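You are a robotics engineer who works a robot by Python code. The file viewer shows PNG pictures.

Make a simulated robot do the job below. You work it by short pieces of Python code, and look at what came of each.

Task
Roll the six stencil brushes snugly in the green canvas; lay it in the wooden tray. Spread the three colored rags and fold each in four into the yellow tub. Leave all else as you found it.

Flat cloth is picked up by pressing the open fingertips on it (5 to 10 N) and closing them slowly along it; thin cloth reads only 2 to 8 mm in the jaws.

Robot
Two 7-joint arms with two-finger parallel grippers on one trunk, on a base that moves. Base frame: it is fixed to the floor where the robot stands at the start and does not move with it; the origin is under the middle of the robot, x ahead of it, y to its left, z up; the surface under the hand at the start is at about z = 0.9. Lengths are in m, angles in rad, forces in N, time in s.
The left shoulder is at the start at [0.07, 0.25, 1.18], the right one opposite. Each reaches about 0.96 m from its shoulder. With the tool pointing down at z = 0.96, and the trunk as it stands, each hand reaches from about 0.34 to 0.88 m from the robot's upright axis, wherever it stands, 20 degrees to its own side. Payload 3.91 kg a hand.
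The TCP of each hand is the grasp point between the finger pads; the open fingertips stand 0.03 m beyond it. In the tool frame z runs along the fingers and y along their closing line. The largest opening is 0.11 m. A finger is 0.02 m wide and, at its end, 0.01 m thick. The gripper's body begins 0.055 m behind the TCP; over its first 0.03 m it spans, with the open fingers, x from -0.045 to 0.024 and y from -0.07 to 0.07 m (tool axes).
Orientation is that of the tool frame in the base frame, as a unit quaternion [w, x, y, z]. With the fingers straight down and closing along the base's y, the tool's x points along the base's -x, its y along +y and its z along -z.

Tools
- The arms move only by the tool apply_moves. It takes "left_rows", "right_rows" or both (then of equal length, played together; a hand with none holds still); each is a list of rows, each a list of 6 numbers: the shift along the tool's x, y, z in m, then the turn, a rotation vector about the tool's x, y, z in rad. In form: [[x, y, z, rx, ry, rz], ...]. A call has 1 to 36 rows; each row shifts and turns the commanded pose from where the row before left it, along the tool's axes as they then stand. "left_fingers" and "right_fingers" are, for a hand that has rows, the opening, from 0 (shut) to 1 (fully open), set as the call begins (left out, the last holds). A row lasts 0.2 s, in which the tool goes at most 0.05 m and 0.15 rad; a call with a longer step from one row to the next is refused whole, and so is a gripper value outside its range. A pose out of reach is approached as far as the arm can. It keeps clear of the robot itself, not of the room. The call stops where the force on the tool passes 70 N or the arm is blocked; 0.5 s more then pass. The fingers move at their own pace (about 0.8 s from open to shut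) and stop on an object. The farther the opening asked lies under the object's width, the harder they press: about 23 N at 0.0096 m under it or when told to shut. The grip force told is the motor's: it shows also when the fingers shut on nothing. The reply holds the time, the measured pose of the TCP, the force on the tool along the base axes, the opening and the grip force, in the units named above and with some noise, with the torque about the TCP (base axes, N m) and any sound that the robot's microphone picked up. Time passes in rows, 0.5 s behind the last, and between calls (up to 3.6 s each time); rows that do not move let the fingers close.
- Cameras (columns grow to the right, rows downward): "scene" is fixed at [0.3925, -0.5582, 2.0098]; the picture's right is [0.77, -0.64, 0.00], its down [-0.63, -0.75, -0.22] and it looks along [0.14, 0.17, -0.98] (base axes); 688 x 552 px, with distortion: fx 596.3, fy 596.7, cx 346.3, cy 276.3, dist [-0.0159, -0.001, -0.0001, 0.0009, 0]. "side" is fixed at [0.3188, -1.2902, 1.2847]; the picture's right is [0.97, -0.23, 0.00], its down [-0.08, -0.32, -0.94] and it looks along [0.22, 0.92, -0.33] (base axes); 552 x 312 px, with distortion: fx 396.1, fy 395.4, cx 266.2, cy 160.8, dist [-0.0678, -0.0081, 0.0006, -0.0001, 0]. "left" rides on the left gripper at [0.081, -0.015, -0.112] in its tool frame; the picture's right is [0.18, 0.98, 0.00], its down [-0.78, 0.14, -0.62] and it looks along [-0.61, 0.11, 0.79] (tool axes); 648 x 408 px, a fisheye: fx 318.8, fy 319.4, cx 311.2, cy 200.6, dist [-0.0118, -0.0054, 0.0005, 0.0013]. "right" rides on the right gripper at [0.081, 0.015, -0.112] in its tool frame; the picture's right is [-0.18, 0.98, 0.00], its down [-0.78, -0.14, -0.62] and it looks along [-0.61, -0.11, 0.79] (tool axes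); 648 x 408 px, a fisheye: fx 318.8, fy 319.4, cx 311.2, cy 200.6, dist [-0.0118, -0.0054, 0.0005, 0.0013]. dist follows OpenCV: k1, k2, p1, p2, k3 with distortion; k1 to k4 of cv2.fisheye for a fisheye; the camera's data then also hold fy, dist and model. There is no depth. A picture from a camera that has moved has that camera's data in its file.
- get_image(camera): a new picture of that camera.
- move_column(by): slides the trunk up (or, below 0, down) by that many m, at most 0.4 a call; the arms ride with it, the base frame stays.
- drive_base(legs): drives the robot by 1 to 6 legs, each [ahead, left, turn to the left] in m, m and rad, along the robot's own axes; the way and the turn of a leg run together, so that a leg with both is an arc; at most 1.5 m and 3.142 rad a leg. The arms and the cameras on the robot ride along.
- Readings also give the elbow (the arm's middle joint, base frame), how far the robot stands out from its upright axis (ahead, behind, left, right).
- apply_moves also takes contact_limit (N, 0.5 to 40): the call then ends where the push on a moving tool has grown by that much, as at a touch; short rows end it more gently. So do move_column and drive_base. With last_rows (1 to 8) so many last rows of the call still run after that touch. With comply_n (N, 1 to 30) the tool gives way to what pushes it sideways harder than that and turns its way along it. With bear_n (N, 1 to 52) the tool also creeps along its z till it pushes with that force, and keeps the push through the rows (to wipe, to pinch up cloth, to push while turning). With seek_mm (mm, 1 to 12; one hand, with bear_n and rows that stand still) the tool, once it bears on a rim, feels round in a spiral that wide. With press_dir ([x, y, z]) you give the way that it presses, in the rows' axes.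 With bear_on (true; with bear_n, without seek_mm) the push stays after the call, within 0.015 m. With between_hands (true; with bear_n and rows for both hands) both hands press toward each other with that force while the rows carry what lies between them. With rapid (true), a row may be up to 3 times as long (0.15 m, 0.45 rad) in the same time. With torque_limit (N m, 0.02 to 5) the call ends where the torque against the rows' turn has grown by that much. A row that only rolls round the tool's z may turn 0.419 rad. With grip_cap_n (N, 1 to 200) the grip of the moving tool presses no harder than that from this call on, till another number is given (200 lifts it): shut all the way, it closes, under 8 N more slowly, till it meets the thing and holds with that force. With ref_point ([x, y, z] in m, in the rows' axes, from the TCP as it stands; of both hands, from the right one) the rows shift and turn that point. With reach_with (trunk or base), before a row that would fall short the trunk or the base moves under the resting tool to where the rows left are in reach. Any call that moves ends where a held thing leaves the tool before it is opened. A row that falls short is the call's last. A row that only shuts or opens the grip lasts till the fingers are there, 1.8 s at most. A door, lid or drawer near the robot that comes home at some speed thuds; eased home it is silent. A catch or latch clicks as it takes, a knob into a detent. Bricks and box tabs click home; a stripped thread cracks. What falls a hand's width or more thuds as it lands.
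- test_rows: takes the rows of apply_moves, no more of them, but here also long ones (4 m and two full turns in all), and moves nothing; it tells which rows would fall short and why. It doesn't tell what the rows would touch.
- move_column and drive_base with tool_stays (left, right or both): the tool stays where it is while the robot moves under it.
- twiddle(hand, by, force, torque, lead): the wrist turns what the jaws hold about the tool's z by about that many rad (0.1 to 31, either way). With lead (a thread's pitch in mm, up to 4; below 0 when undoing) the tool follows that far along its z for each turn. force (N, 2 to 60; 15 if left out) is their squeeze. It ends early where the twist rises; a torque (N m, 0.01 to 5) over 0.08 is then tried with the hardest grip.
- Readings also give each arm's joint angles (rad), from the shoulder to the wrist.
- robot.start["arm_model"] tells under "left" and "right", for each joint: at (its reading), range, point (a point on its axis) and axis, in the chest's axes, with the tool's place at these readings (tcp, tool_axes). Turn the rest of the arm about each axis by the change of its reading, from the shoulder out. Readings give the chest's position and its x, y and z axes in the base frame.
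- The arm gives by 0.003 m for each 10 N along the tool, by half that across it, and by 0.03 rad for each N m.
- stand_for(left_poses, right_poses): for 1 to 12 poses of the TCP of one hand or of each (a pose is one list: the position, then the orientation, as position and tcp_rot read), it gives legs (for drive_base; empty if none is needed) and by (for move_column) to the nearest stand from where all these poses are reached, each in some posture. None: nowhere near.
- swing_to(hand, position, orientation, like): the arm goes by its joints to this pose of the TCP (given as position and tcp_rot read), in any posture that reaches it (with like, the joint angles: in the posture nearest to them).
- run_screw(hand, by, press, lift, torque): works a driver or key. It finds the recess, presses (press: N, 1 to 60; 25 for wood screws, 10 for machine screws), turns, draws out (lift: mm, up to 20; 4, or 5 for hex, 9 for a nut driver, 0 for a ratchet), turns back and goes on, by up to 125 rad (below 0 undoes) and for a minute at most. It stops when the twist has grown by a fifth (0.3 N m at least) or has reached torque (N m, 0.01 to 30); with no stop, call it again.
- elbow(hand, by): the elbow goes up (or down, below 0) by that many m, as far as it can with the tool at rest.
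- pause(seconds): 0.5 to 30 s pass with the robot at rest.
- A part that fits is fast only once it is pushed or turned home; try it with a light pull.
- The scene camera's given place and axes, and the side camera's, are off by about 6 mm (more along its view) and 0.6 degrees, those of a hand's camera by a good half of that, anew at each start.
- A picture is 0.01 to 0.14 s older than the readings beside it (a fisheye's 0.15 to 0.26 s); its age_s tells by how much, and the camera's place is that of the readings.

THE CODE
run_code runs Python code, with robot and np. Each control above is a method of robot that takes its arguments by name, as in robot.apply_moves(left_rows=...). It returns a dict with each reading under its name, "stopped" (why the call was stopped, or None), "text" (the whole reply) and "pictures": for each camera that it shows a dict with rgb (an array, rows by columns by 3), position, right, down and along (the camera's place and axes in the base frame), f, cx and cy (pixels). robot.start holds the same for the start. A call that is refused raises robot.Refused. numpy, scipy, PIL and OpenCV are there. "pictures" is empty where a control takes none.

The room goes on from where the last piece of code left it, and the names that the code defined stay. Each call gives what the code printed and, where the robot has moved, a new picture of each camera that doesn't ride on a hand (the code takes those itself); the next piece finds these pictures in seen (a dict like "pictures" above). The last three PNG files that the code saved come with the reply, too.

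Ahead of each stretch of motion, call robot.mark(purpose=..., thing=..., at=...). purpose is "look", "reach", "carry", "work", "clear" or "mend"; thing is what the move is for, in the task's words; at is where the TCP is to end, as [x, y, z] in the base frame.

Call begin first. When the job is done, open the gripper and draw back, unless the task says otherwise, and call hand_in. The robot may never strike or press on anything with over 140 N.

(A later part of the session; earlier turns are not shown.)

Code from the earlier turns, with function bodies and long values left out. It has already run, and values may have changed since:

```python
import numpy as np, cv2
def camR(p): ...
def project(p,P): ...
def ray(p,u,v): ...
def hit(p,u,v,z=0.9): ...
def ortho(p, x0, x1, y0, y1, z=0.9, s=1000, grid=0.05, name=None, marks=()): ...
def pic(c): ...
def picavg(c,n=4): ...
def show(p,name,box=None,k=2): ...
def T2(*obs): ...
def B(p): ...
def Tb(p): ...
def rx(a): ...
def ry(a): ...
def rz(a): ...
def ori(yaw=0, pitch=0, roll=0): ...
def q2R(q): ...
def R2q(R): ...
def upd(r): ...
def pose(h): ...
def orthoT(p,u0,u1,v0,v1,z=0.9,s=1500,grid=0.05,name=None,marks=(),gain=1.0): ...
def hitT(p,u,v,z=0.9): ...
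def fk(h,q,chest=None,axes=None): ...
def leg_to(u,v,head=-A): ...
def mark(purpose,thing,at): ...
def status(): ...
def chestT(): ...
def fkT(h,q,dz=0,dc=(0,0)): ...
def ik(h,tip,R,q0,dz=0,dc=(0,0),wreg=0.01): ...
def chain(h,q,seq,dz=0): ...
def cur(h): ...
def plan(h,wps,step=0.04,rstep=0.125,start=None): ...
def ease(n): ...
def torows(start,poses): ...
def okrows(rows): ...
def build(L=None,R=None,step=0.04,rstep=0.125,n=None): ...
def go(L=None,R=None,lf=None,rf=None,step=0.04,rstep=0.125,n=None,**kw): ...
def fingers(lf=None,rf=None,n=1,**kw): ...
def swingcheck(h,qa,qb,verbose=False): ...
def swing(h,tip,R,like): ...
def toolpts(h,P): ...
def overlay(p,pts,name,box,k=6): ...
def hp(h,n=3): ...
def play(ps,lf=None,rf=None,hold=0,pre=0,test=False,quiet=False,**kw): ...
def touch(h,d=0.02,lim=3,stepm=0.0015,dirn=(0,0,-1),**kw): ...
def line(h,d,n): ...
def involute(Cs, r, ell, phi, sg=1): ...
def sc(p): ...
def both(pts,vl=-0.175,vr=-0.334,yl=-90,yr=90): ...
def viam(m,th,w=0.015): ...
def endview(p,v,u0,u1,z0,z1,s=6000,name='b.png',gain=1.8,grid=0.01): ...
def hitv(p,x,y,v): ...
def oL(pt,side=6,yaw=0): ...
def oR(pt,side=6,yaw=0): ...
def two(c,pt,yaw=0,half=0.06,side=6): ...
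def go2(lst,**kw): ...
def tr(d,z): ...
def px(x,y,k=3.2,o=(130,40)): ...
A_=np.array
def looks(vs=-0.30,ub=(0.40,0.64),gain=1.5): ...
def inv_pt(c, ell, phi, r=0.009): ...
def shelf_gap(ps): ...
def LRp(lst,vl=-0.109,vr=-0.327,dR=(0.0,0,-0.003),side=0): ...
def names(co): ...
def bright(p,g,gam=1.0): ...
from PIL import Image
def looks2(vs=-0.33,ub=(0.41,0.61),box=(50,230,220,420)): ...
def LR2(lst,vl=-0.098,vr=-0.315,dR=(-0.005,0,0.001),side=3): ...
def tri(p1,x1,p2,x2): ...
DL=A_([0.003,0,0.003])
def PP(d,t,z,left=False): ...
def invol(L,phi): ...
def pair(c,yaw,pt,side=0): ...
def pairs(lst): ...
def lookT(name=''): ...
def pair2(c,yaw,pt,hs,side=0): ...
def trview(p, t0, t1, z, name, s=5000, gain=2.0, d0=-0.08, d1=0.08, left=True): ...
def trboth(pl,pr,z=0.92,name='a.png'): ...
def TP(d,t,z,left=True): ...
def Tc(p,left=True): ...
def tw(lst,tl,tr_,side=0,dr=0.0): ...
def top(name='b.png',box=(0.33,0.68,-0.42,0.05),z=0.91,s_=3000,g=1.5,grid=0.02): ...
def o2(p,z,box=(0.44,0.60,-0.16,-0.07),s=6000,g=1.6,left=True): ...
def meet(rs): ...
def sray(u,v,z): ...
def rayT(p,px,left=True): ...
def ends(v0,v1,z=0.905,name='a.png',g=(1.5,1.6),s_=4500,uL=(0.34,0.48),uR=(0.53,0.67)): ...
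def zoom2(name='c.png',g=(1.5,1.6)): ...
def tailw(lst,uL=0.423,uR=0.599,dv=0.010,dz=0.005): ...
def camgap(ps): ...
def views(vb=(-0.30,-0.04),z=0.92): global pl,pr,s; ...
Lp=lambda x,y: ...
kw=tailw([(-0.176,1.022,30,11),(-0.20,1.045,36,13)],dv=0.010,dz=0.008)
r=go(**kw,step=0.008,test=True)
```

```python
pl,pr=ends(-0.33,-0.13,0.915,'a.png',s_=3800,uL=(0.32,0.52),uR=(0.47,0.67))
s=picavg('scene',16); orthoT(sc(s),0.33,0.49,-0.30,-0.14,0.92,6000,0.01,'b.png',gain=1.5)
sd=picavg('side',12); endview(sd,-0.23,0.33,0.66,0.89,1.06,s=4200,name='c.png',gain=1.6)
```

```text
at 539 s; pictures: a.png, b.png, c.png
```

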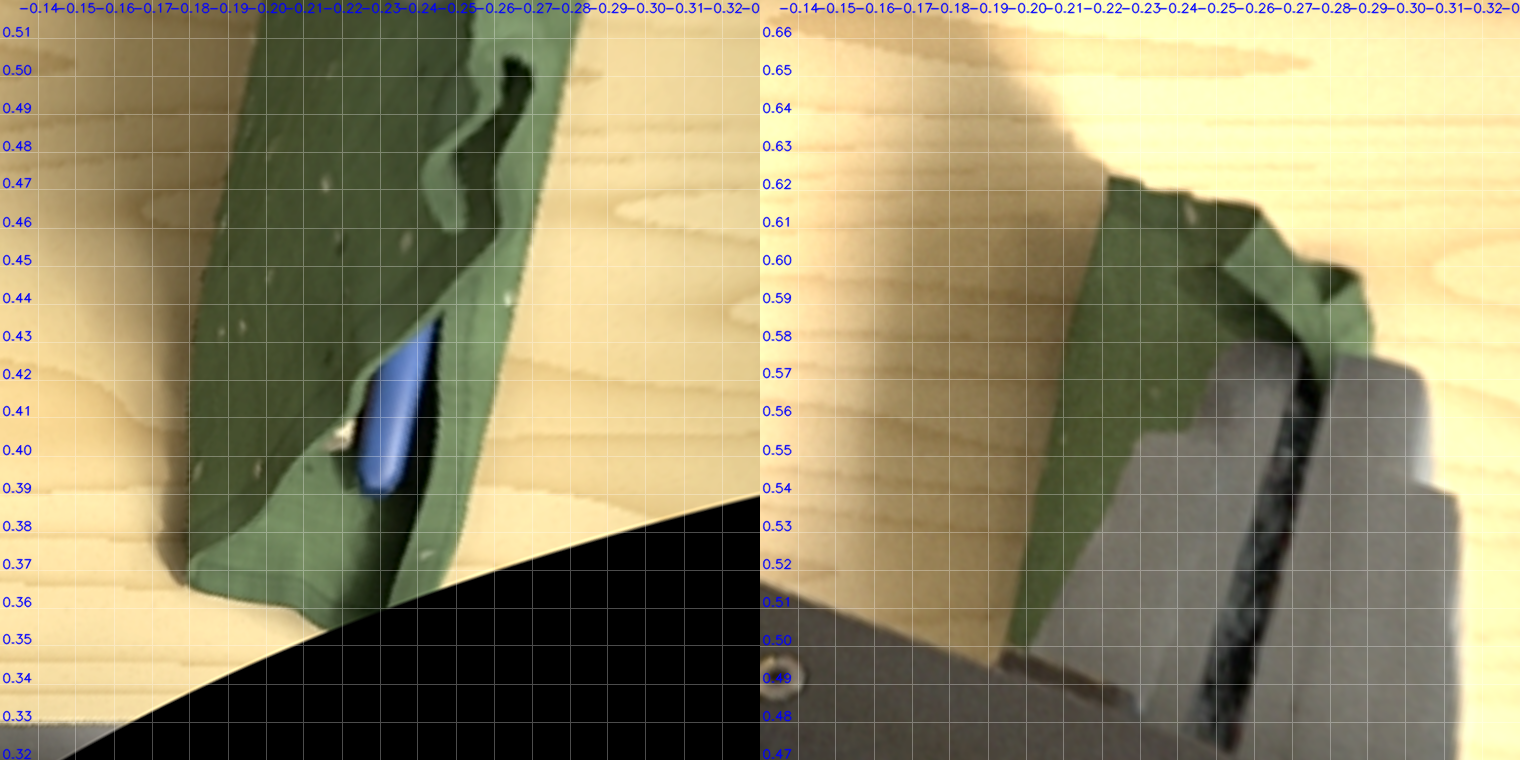

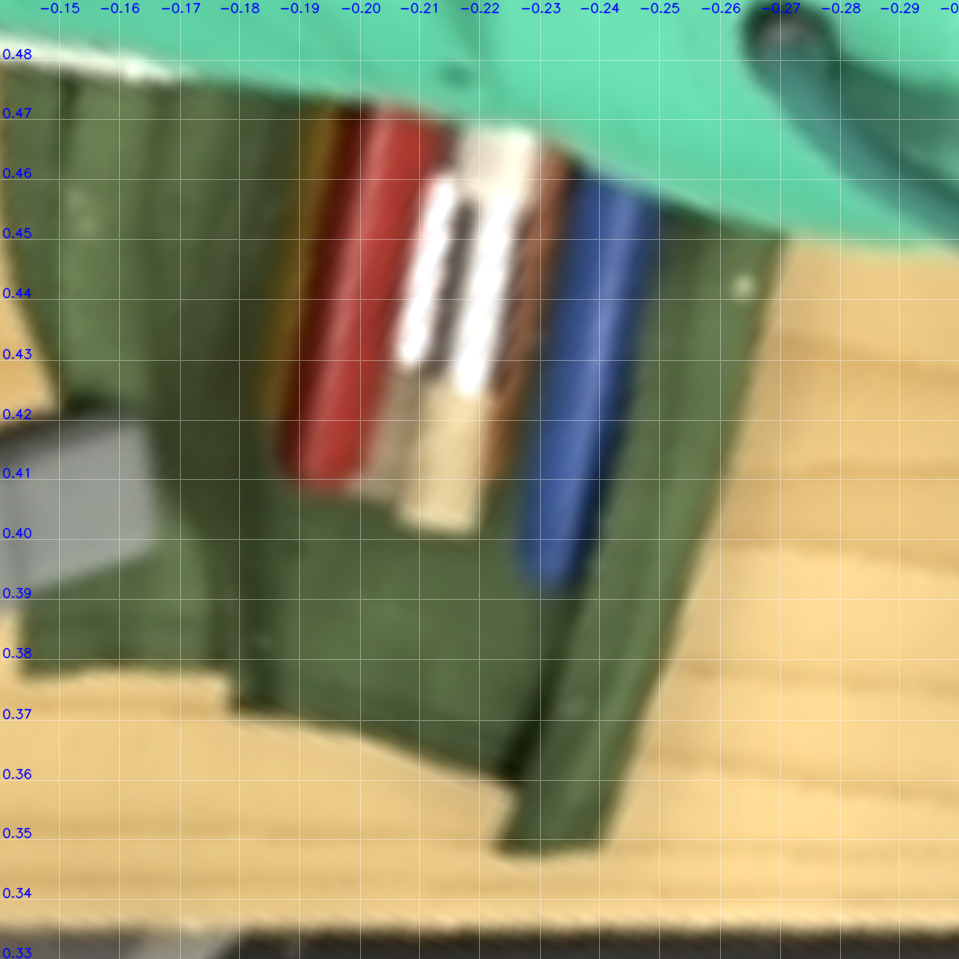

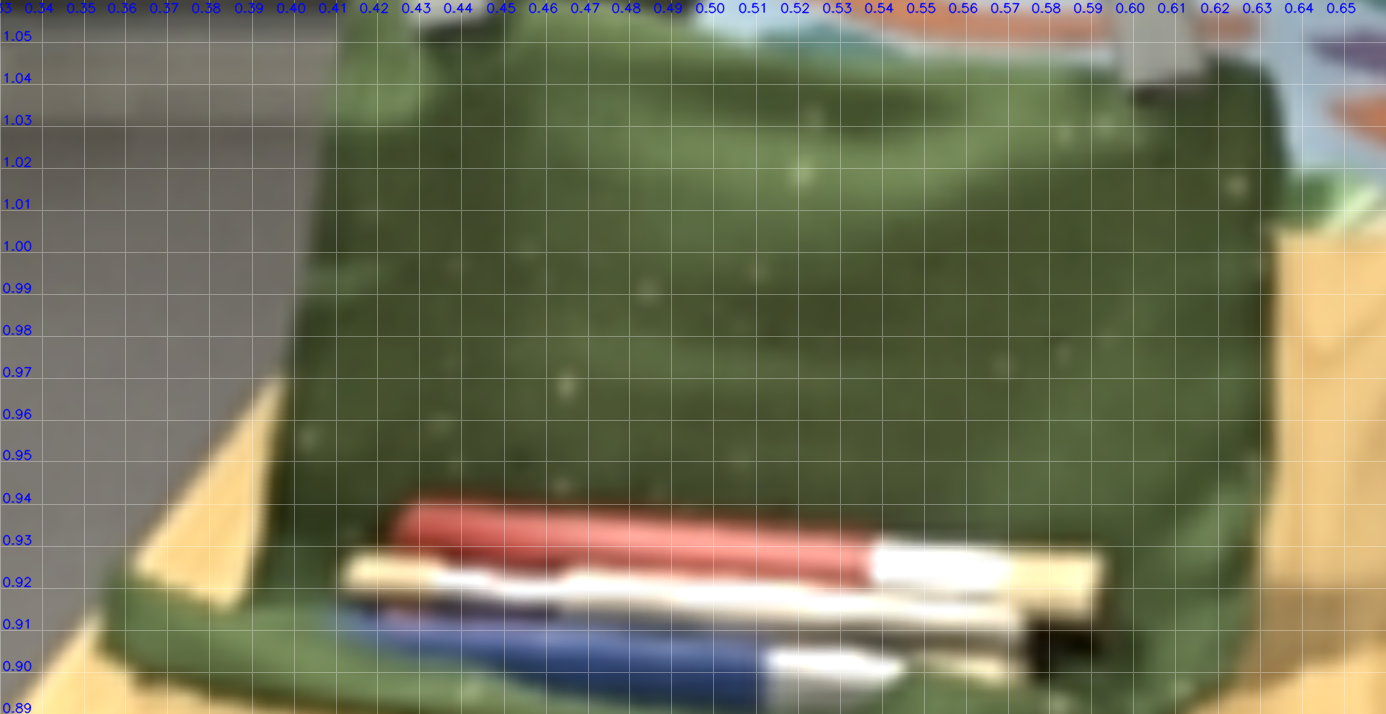

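```python
RO=A_([0.404,-0.177,0]); RYAW=77.5
def rfr():
    a=np.radians(RYAW); return A_([np.sin(a),-np.cos(a),0]),A_([-np.cos(a),-np.sin(a),0])
def RP(a,x,z,left=True):
    ah,ch=rfr(); return RO+ah*a+ch*x+[0,0,z]-(0 if left else DL)
def Rc(p,left=True):
    ah,ch=rfr(); q=A_(p)+(0 if left else DL)-RO; return A_([q@ah,q@ch,q[2]])
print(Rc(pose('left')[0]).round(4),Rc(pose('right')[0],False).round(4))
Lw=[(RP(0.013,0.046,1.042),oL(22,10,85)),(RP(0.006,0.081,1.025),oL(8,9,80)),(RP(0.003,0.105,1.004),oL(-4,8,77.5))]
Rw=[(RP(0.197,0.040,1.035,False),oR(22,-11,85)),(RP(0.195,0.076,1.019,False),oR(8,-9,80)),(RP(0.193,0.098,1.000,False),oR(-4,-8,77.5))]
rows,ps=build(Lw,Rw,0.012,0.08)
print(len(rows['left']),camgap(ps['right']).min(),shelf_gap(ps['right']).min())
r=go(L=Lw,R=Rw,step=0.012,rstep=0.08,test=True)
```

```text
[0.0216 0.0086 1.0458] [ 0.2006 -0.0103  1.0369]
11 0.051 0.135
every row is in reach
at 539 s; pictures: scene, side
```

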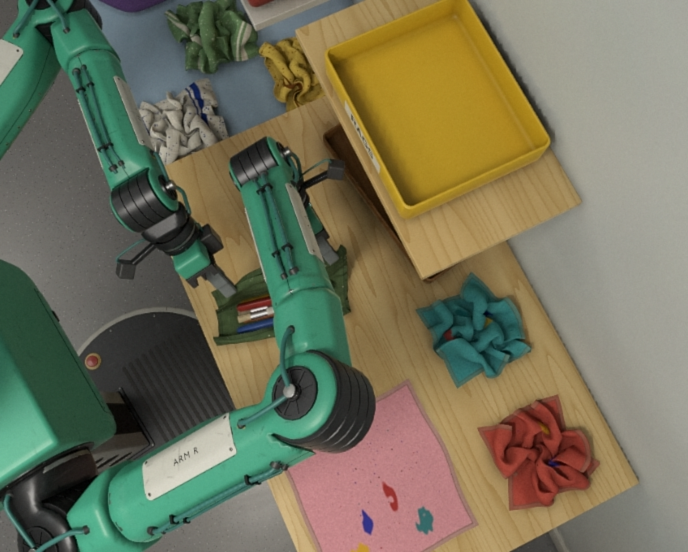

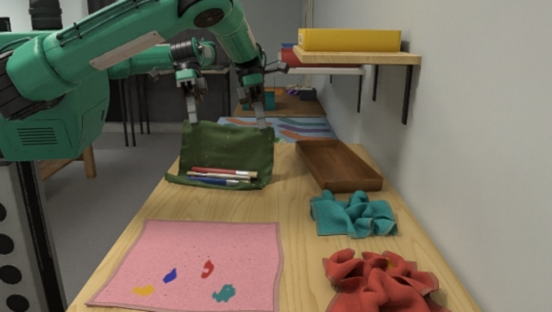

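```python
Lw=[(RP(0.013,0.046,1.042),oL(24,11,85)),(RP(0.006,0.081,1.025),oL(10,11,80)),(RP(0.003,0.105,1.004),oL(-4,10,77.5))]
Rw=[(RP(0.197,0.040,1.035,False),oR(26,-15,85)),(RP(0.195,0.076,1.019,False),oR(12,-14,80)),(RP(0.193,0.098,1.000,False),oR(-4,-11,77.5))]
rows,ps=build(Lw,Rw,0.012,0.08)
print(len(rows['left']),camgap(ps['right']),camgap([pose('right')]))
mark('work','green canvas: wrap the tail over the brushes',Lw[-1][0])
r=go(L=Lw,R=Rw,step=0.012,rstep=0.08)
def vw(z=0.92,vb=(-0.36,-0.12)):
    global pl,pr,s,sd
    pl=hp('left',6);pr=hp('right',6)
    Image.fromarray(cv2.resize(np.hstack([bright(pl,1.5,0.75)['rgb'][0:240,170:450],bright(pr,1.6,0.75)['rgb'][0:240,170:450]]),None,fx=2.7,fy=2.7,interpolation=cv2.INTER_CUBIC)).save('a.png')
    s=top('b.png',(0.32,0.66,*vb),z)
    sd=picavg('side',8); show(bright(sd,1.5,0.8),'c.png',(150,115,290,205),9)
vw()
```

```text
12 [0.054 0.055 0.057 0.059 0.061 0.064 0.068 0.073 0.078 0.083 0.088 0.091] [0.054]
left tip [ 0.3846 -0.2803  1.0035] err [ 0.4 -0.1 -0.5] [-0.1 -0.1  0.2] F [ 0.3 -0.   0.1] w 0.0029 gf 11.8
right tip [ 0.5675 -0.3151  0.9971] err [-0.7 -0.7  0.1] [-0.1  0.1  0.2] F [-0.8  0.2  0.3] w 0.0022 gf 12.2
at 542 s; pictures: scene, side, a.png, b.png, c.png
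```

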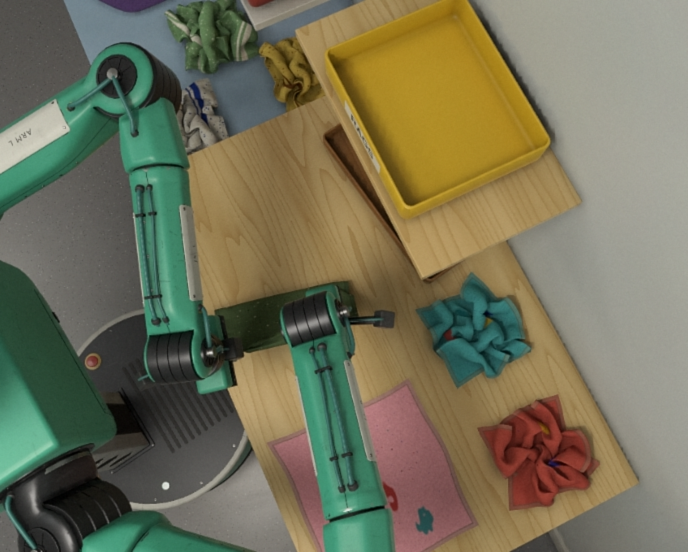

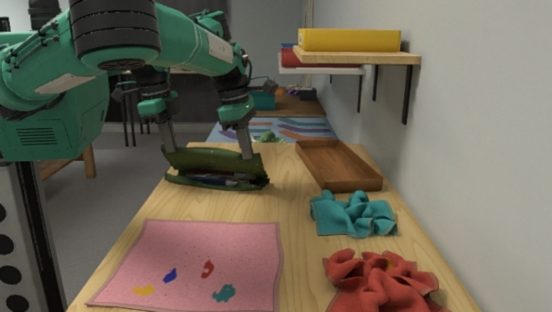

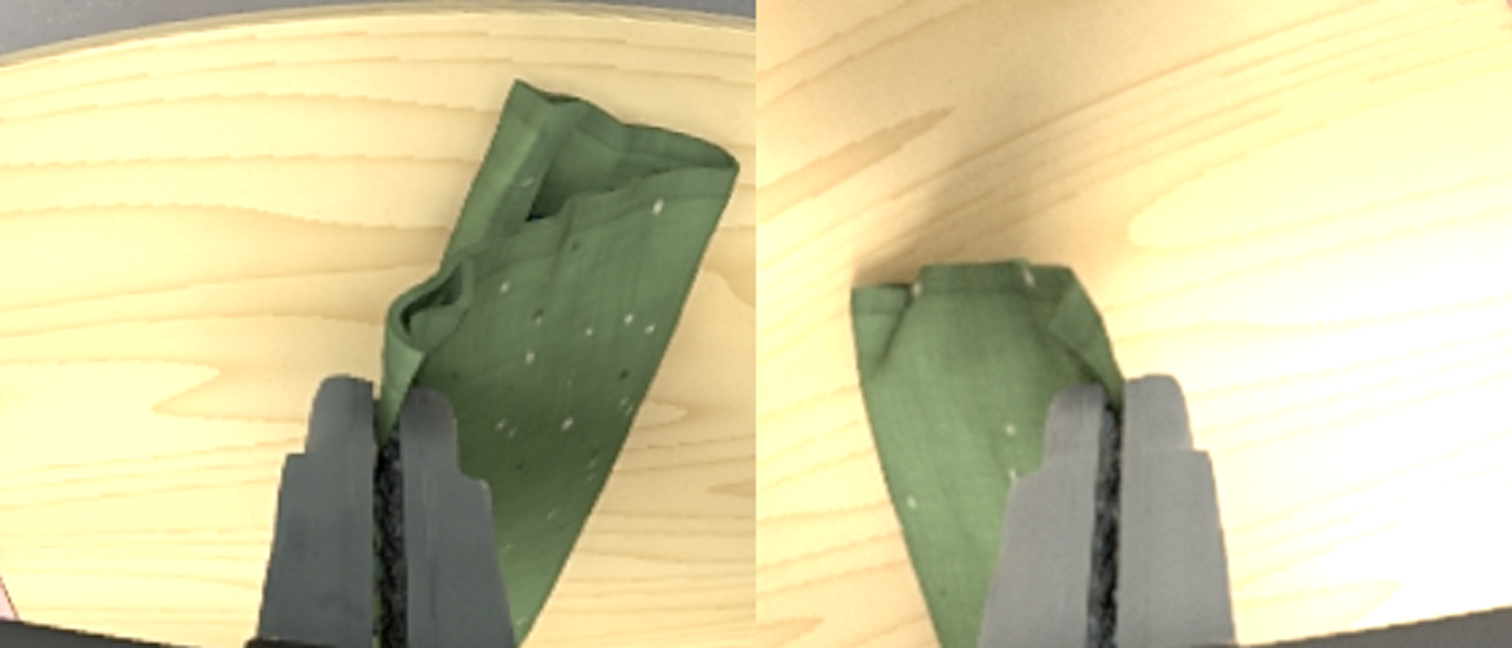

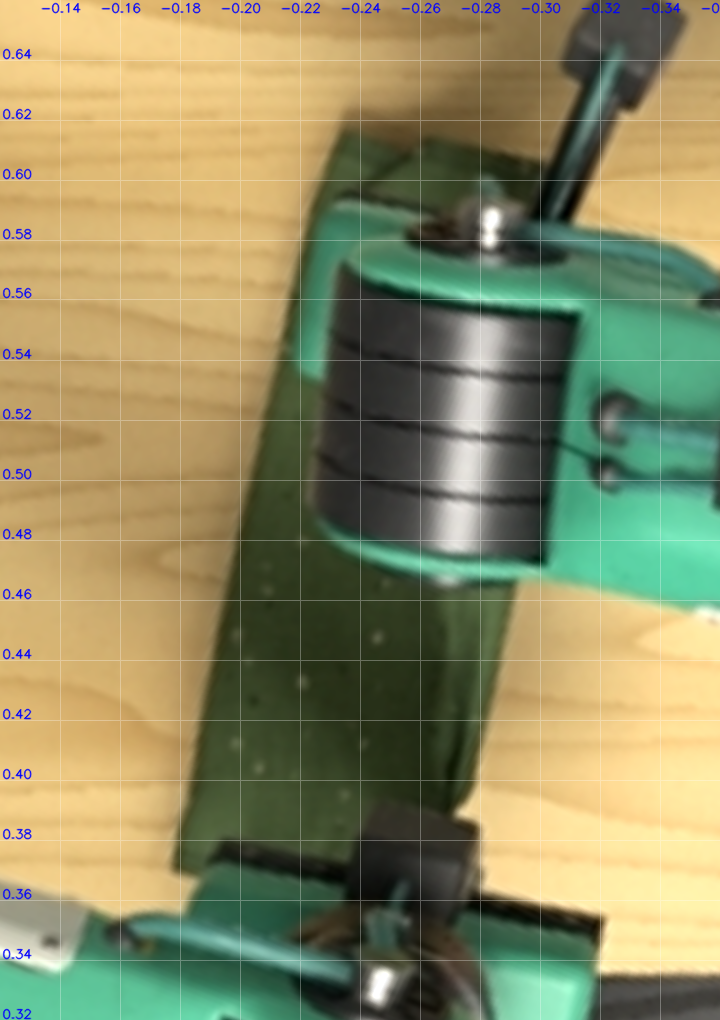

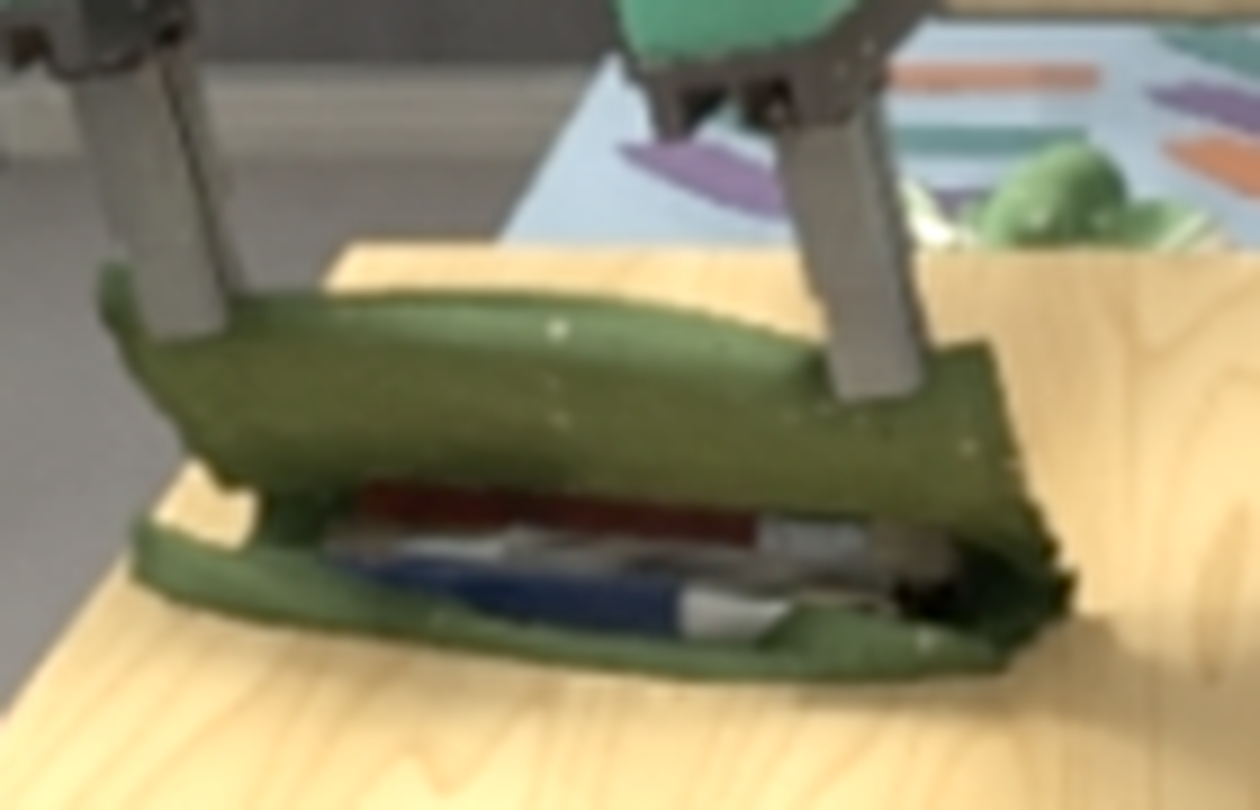

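```python
status()
pl,pr=ends(-0.35,-0.15,0.915,'a.png',s_=3800,uL=(0.32,0.52),uR=(0.47,0.67))
sd=picavg('side',12); endview(sd,-0.27,0.33,0.66,0.89,1.03,s=4200,name='c.png',gain=2.4)
print(Rc(pose('left')[0]).round(4),Rc(pose('right')[0],False).round(4))
```

```text
left tip [ 0.3846 -0.2803  1.0035] z [ 0.19  0.03 -0.98] y [0.21 0.97 0.07] F [ 0.3 -0.   0.1] w 0.0029 gf 11.8 elb [0.43 0.07 1.28] q [ 1.82 -0.08 -1.63  1.99  1.59 -1.49  1.69]
right tip [ 0.5675 -0.3151  0.9971] z [ 0.2   0.03 -0.98] y [-0.21 -0.97 -0.07] F [-0.8  0.2  0.3] w 0.0022 gf 12.2 elb [ 0.43 -0.67  1.29] q [ 1.98  0.82 -1.97  2.11  1.56 -1.29 -1.5 ]
base [ 0.013 -0.202] 9.0 chest z 1.183 t 542.3 stopped None
[0.0034 0.1051 1.0035] [0.1925 0.0988 1.0001]
at 542 s; pictures: a.png, c.png
```

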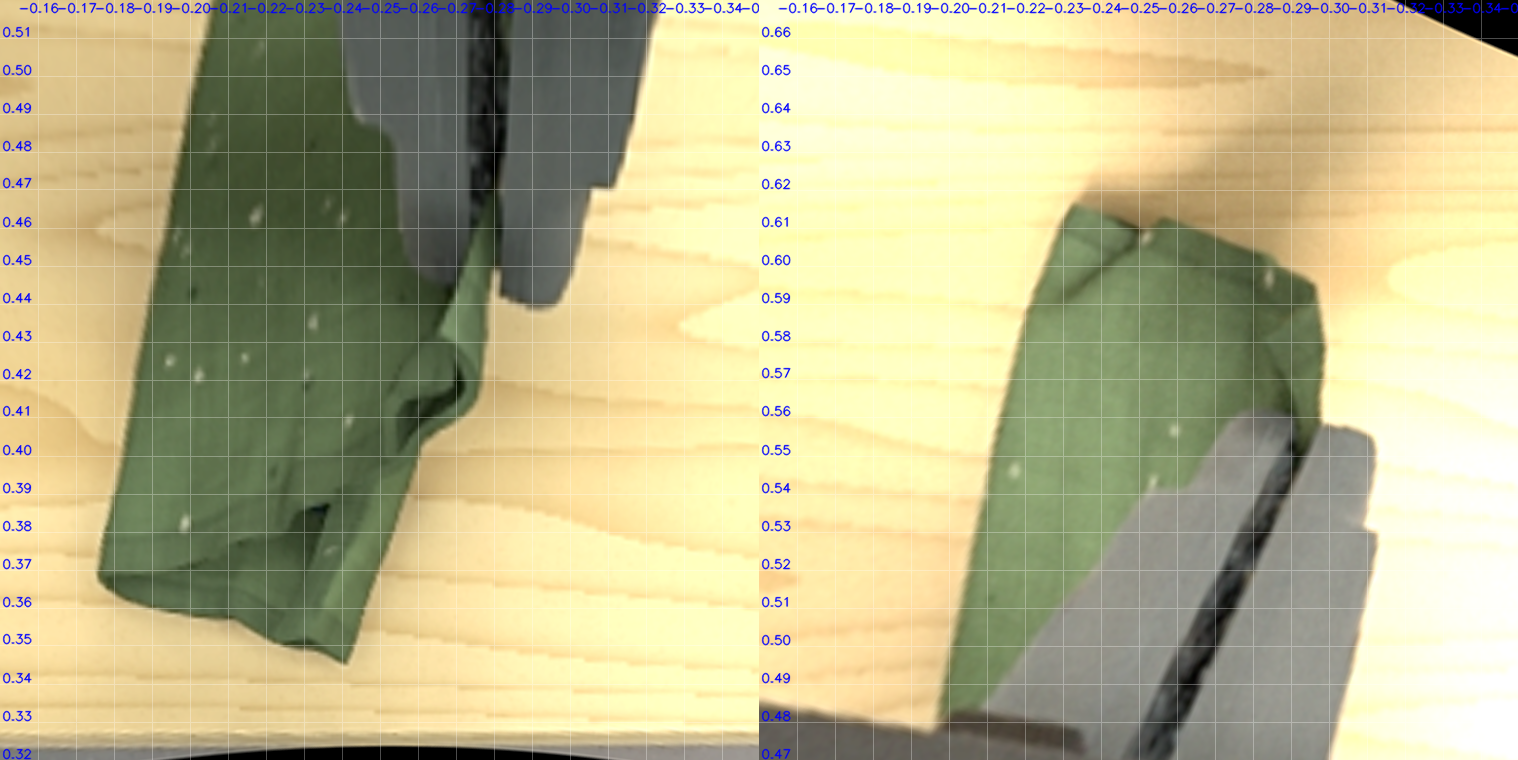

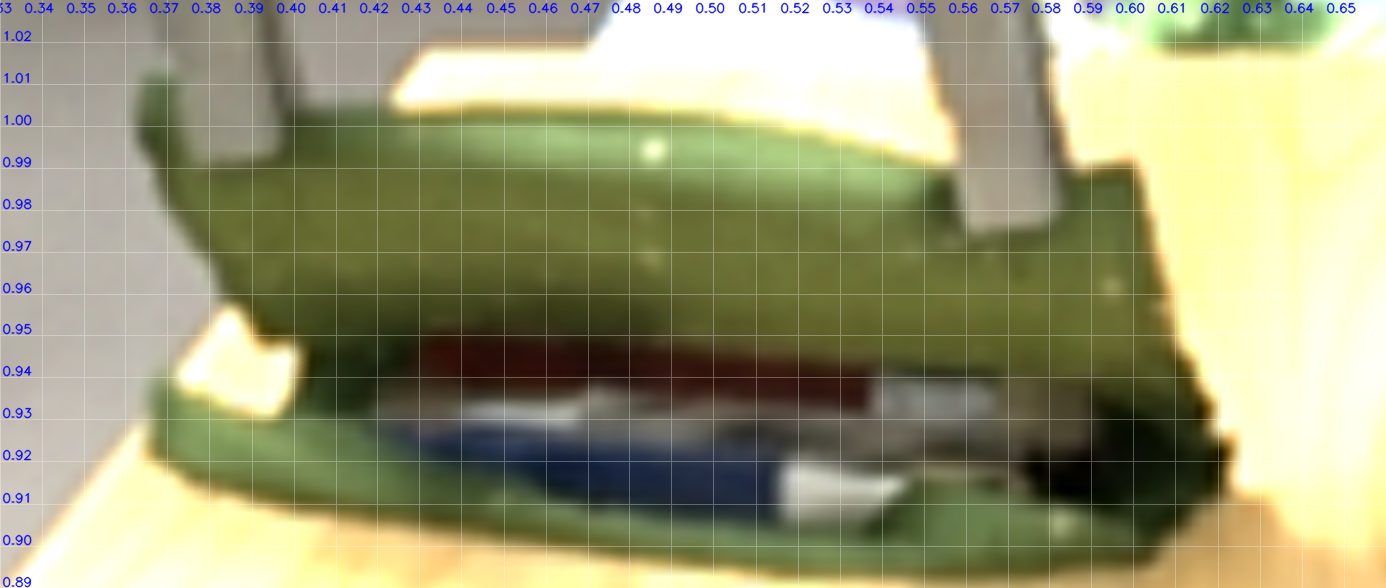

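```python
Lw=[(RP(0.002,0.123,1.008),oL(-10,10,77.5))]
Rw=[(RP(0.193,0.116,1.004,False),oR(-10,-10,77.5))]
mark('work','green canvas: draw the wrap snug',Lw[-1][0])
r=go(L=Lw,R=Rw,step=0.005,rstep=0.04)
def vw2(v0=-0.35,v1=-0.15,ve=-0.27,z=0.915):
    global pl,pr,sd,s
    pl,pr=ends(v0,v1,z,'a.png',s_=3800,uL=(0.32,0.52),uR=(0.47,0.67))
    s=top('b.png',(0.32,0.66,v0-0.03,v1),z)
    sd=picavg('side',12); endview(sd,ve,0.33,0.66,0.88,1.02,s=4200,name='c.png',gain=2.4)
vw2()
```

```text
left tip [ 0.3794 -0.297   1.0084] err [0.  0.5 0.4] [-0.1  0.1 -0.1] F [ 1.9 -0.4  0.3] w 0.0029 gf 11.6
right tip [ 0.5642 -0.3319  1.0005] err [-0.1  0.2 -0.5] [-0.1 -0.   0.1] F [-1.7  0.4  0.5] w 0.0022 gf 12.3
at 544 s; pictures: scene, side, a.png, b.png, c.png
```

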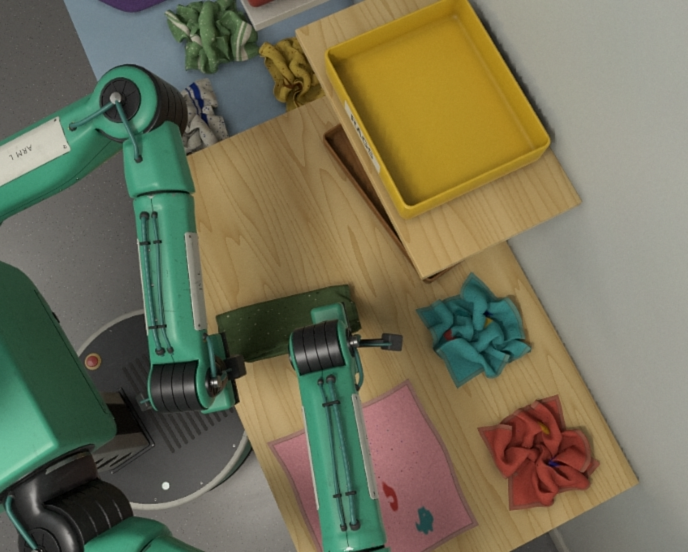

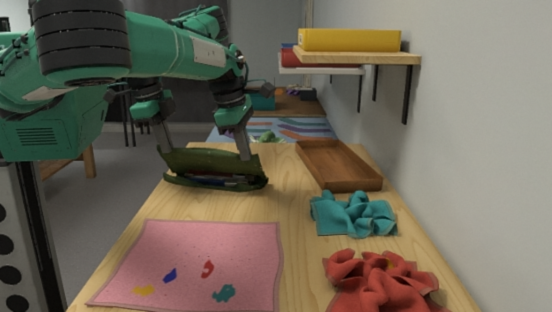

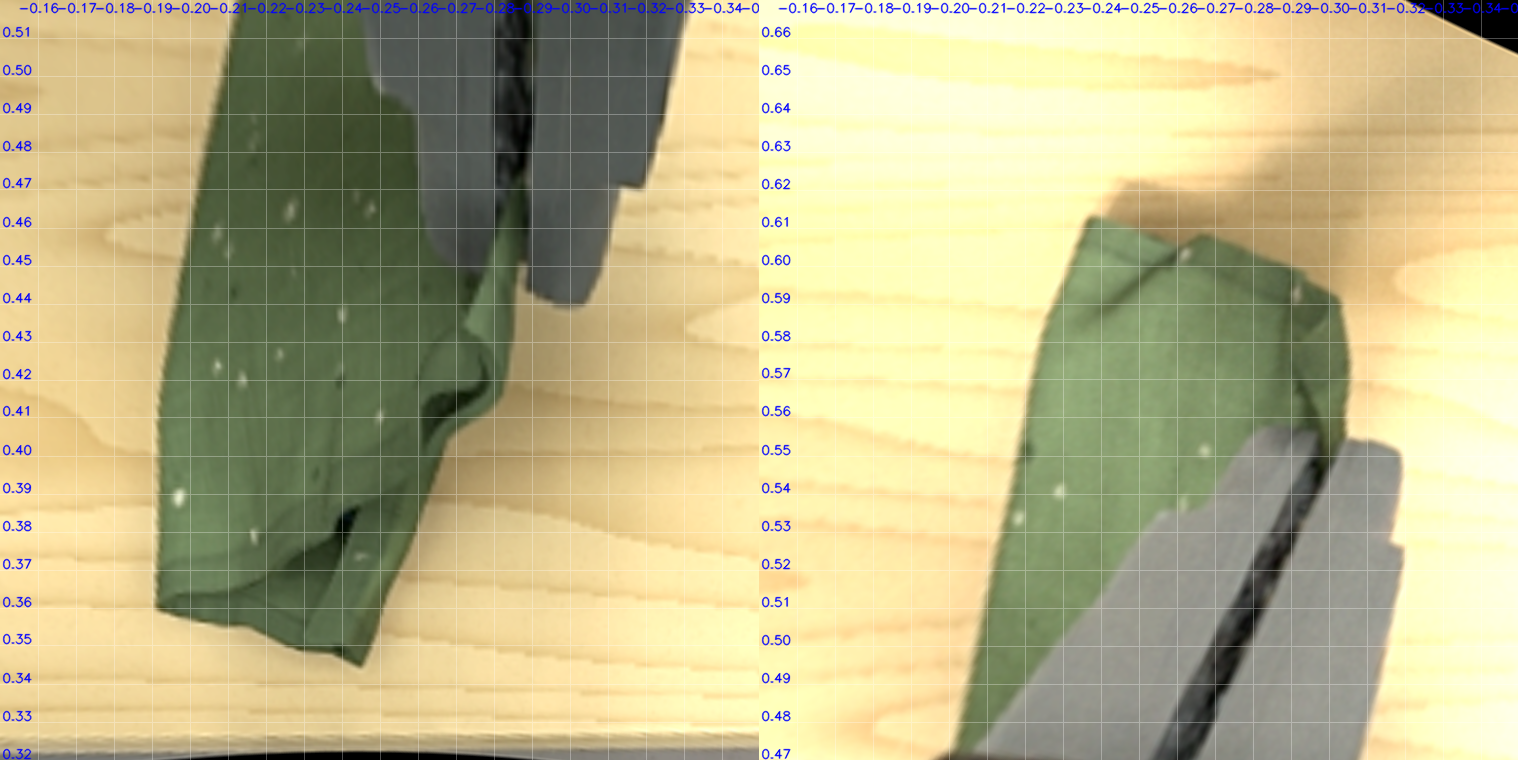

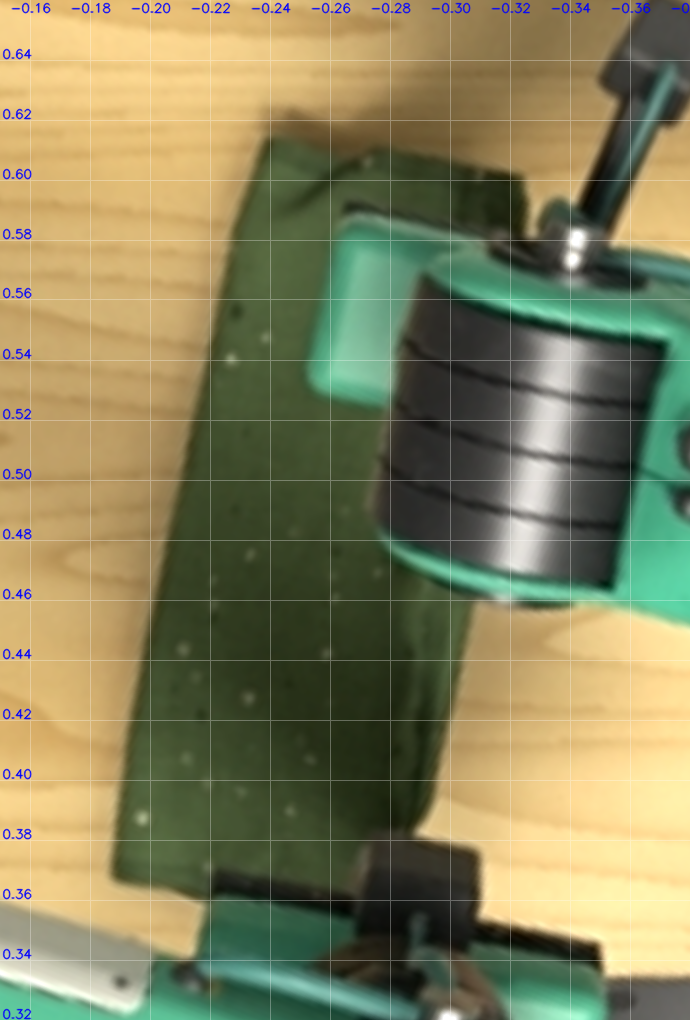

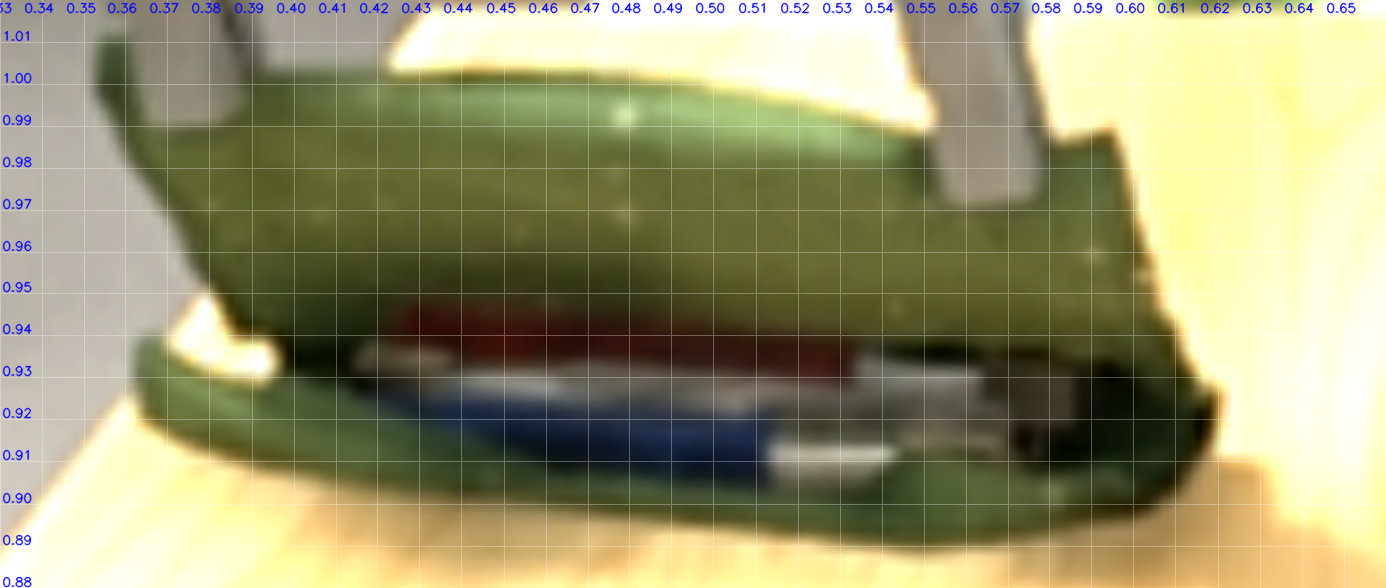

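```python
Lw=[(RP(0.004,0.135,1.024),oL(-12,10,77.5))]
Rw=[(RP(0.193,0.129,1.020,False),oR(-12,-12,77.5))]
rows,ps=build(Lw,Rw,0.005,0.04); print(camgap(ps['right']))
mark('work','green canvas: draw the wrap snug',Lw[-1][0])
r=go(L=Lw,R=Rw,step=0.005,rstep=0.04)
vw2(-0.37,-0.17,-0.28)
```

```text
[0.095 0.094 0.094 0.094 0.094]
left tip [ 0.378  -0.31    1.0243] err [-0.7 -0.3  0.3] [-0.1  0.2 -0.1] F [0.8 0.1 0. ] w 0.0029 gf 12.8
right tip [ 0.5618 -0.3445  1.0171] err [0.3 0.2 0.1] [ 0.  -0.1  0. ] F [-0.7  0.2  0.5] w 0.0022 gf 12.1
at 545 s; pictures: scene, side, a.png, b.png, c.png
```

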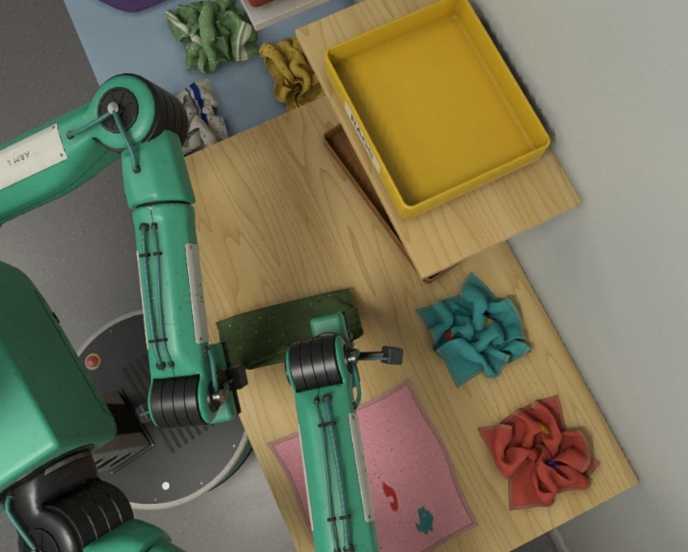

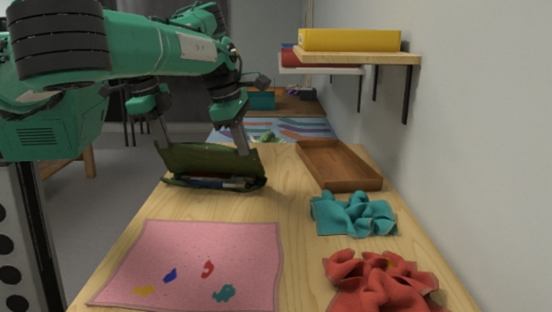

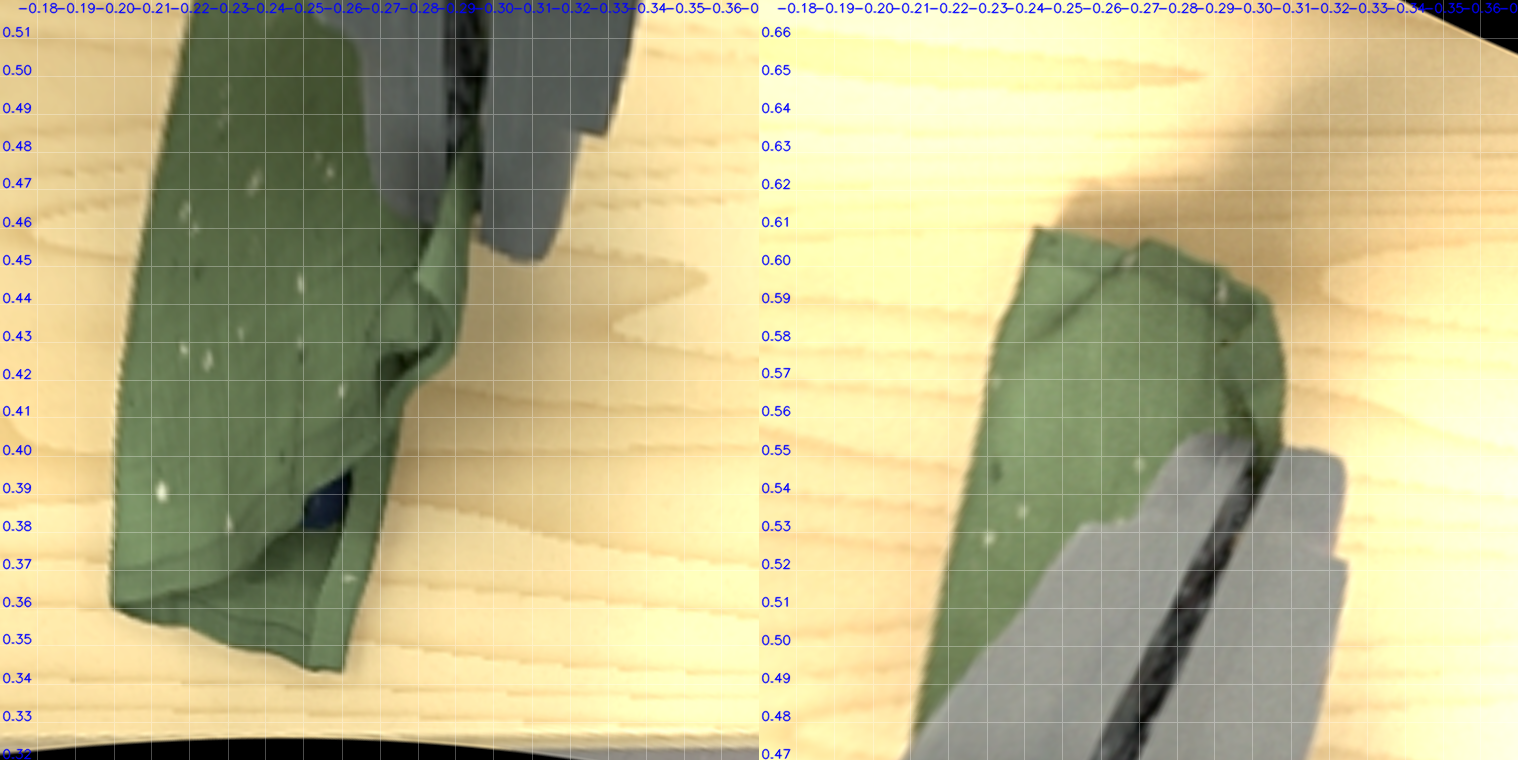

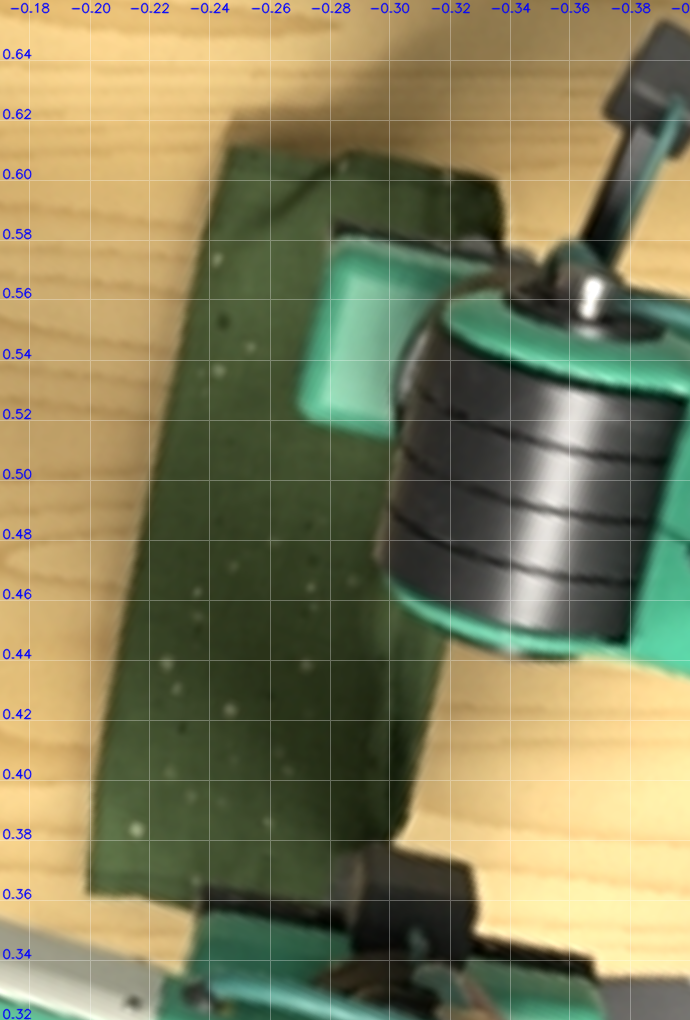

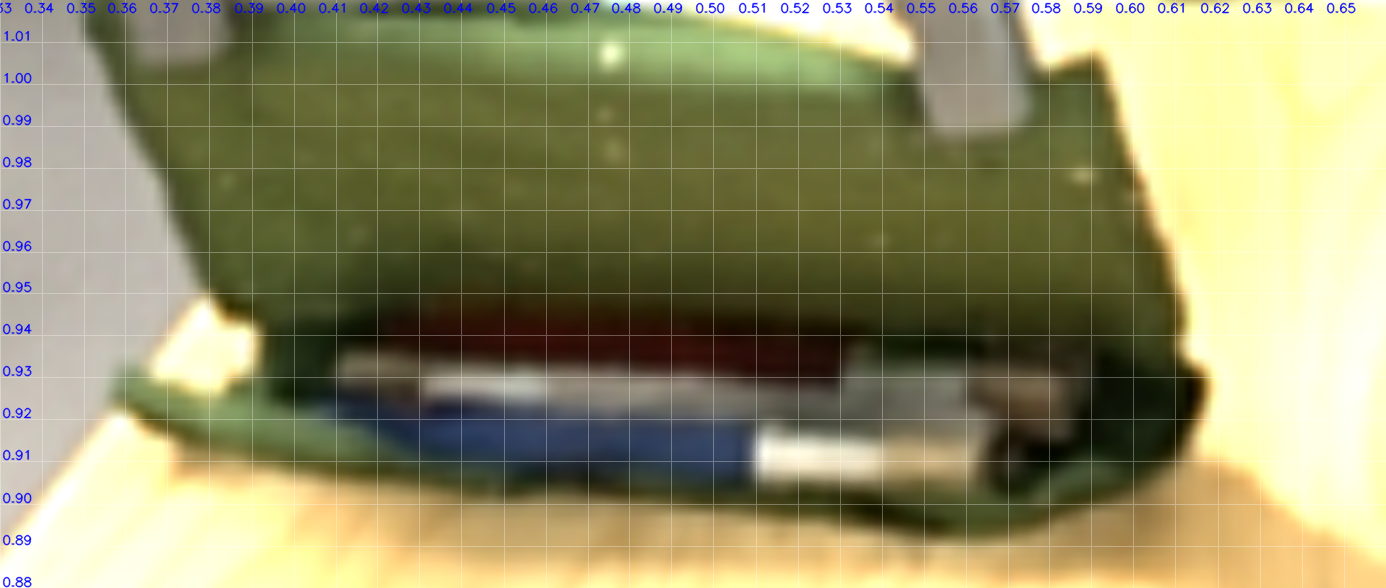

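```python
Lw=[(RP(0.003,0.152,0.998),oL(-14,9,77.5)),(RP(0.003,0.164,0.965),oL(-16,8,77.5)),(RP(0.003,0.166,0.936),oL(-18,7,77.5)),(RP(0.003,0.159,0.916),oL(-18,6,77.5))]
Rw=[(RP(0.192,0.145,0.995,False),oR(-14,-10,77.5)),(RP(0.192,0.157,0.963,False),oR(-15,-8,77.5)),(RP(0.192,0.159,0.935,False),oR(-16,-6,77.5)),(RP(0.192,0.152,0.916,False),oR(-16,-4,77.5))]
r=go(L=Lw,R=Rw,step=0.012,rstep=0.06,test=True)
if 'every row' in r['text']:
    mark('work','green canvas: wrap the tail down over the brushes',Lw[-1][0])
    r=go(L=Lw,R=Rw,step=0.012,rstep=0.06)
    vw2(-0.39,-0.19,-0.29)
    status()
```

```text
every row is in reach
left tip [ 0.3732 -0.333   0.9154] err [ 0.7 -0.1 -0.6] [0.2 0.1 0.2] F [ 0.2 -0.3  0.3] w 0.0029 gf 12.1
right tip [ 0.5554 -0.3667  0.9122] err [-0.2  0.3 -0.8] [ 0.1 -0.1 -0. ] F [-0.2  0.3  0.3] w 0.0022 gf 12.7
left tip [ 0.3732 -0.333   0.9154] z [ 0.17  0.28 -0.94] y [0.2  0.93 0.31] F [ 0.2 -0.3  0.3] w 0.0029 gf 12.1 elb [ 0.42 -0.05  1.24] q [ 1.74 -0.39 -1.82  1.7   1.62 -1.57  1.68]
right tip [ 0.5554 -0.3667  0.9122] z [ 0.13  0.25 -0.96] y [-0.21 -0.94 -0.28] F [-0.2  0.3  0.3] w 0.0022 gf 12.7 elb [ 0.37 -0.75  1.22] q [ 1.8   1.08 -2.02  2.14  1.5  -1.02 -1.7 ]
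base [ 0.013 -0.202] 9.0 chest z 1.1836 t 548.0 stopped None
at 548 s; pictures: scene, side, a.png, b.png, c.png
```

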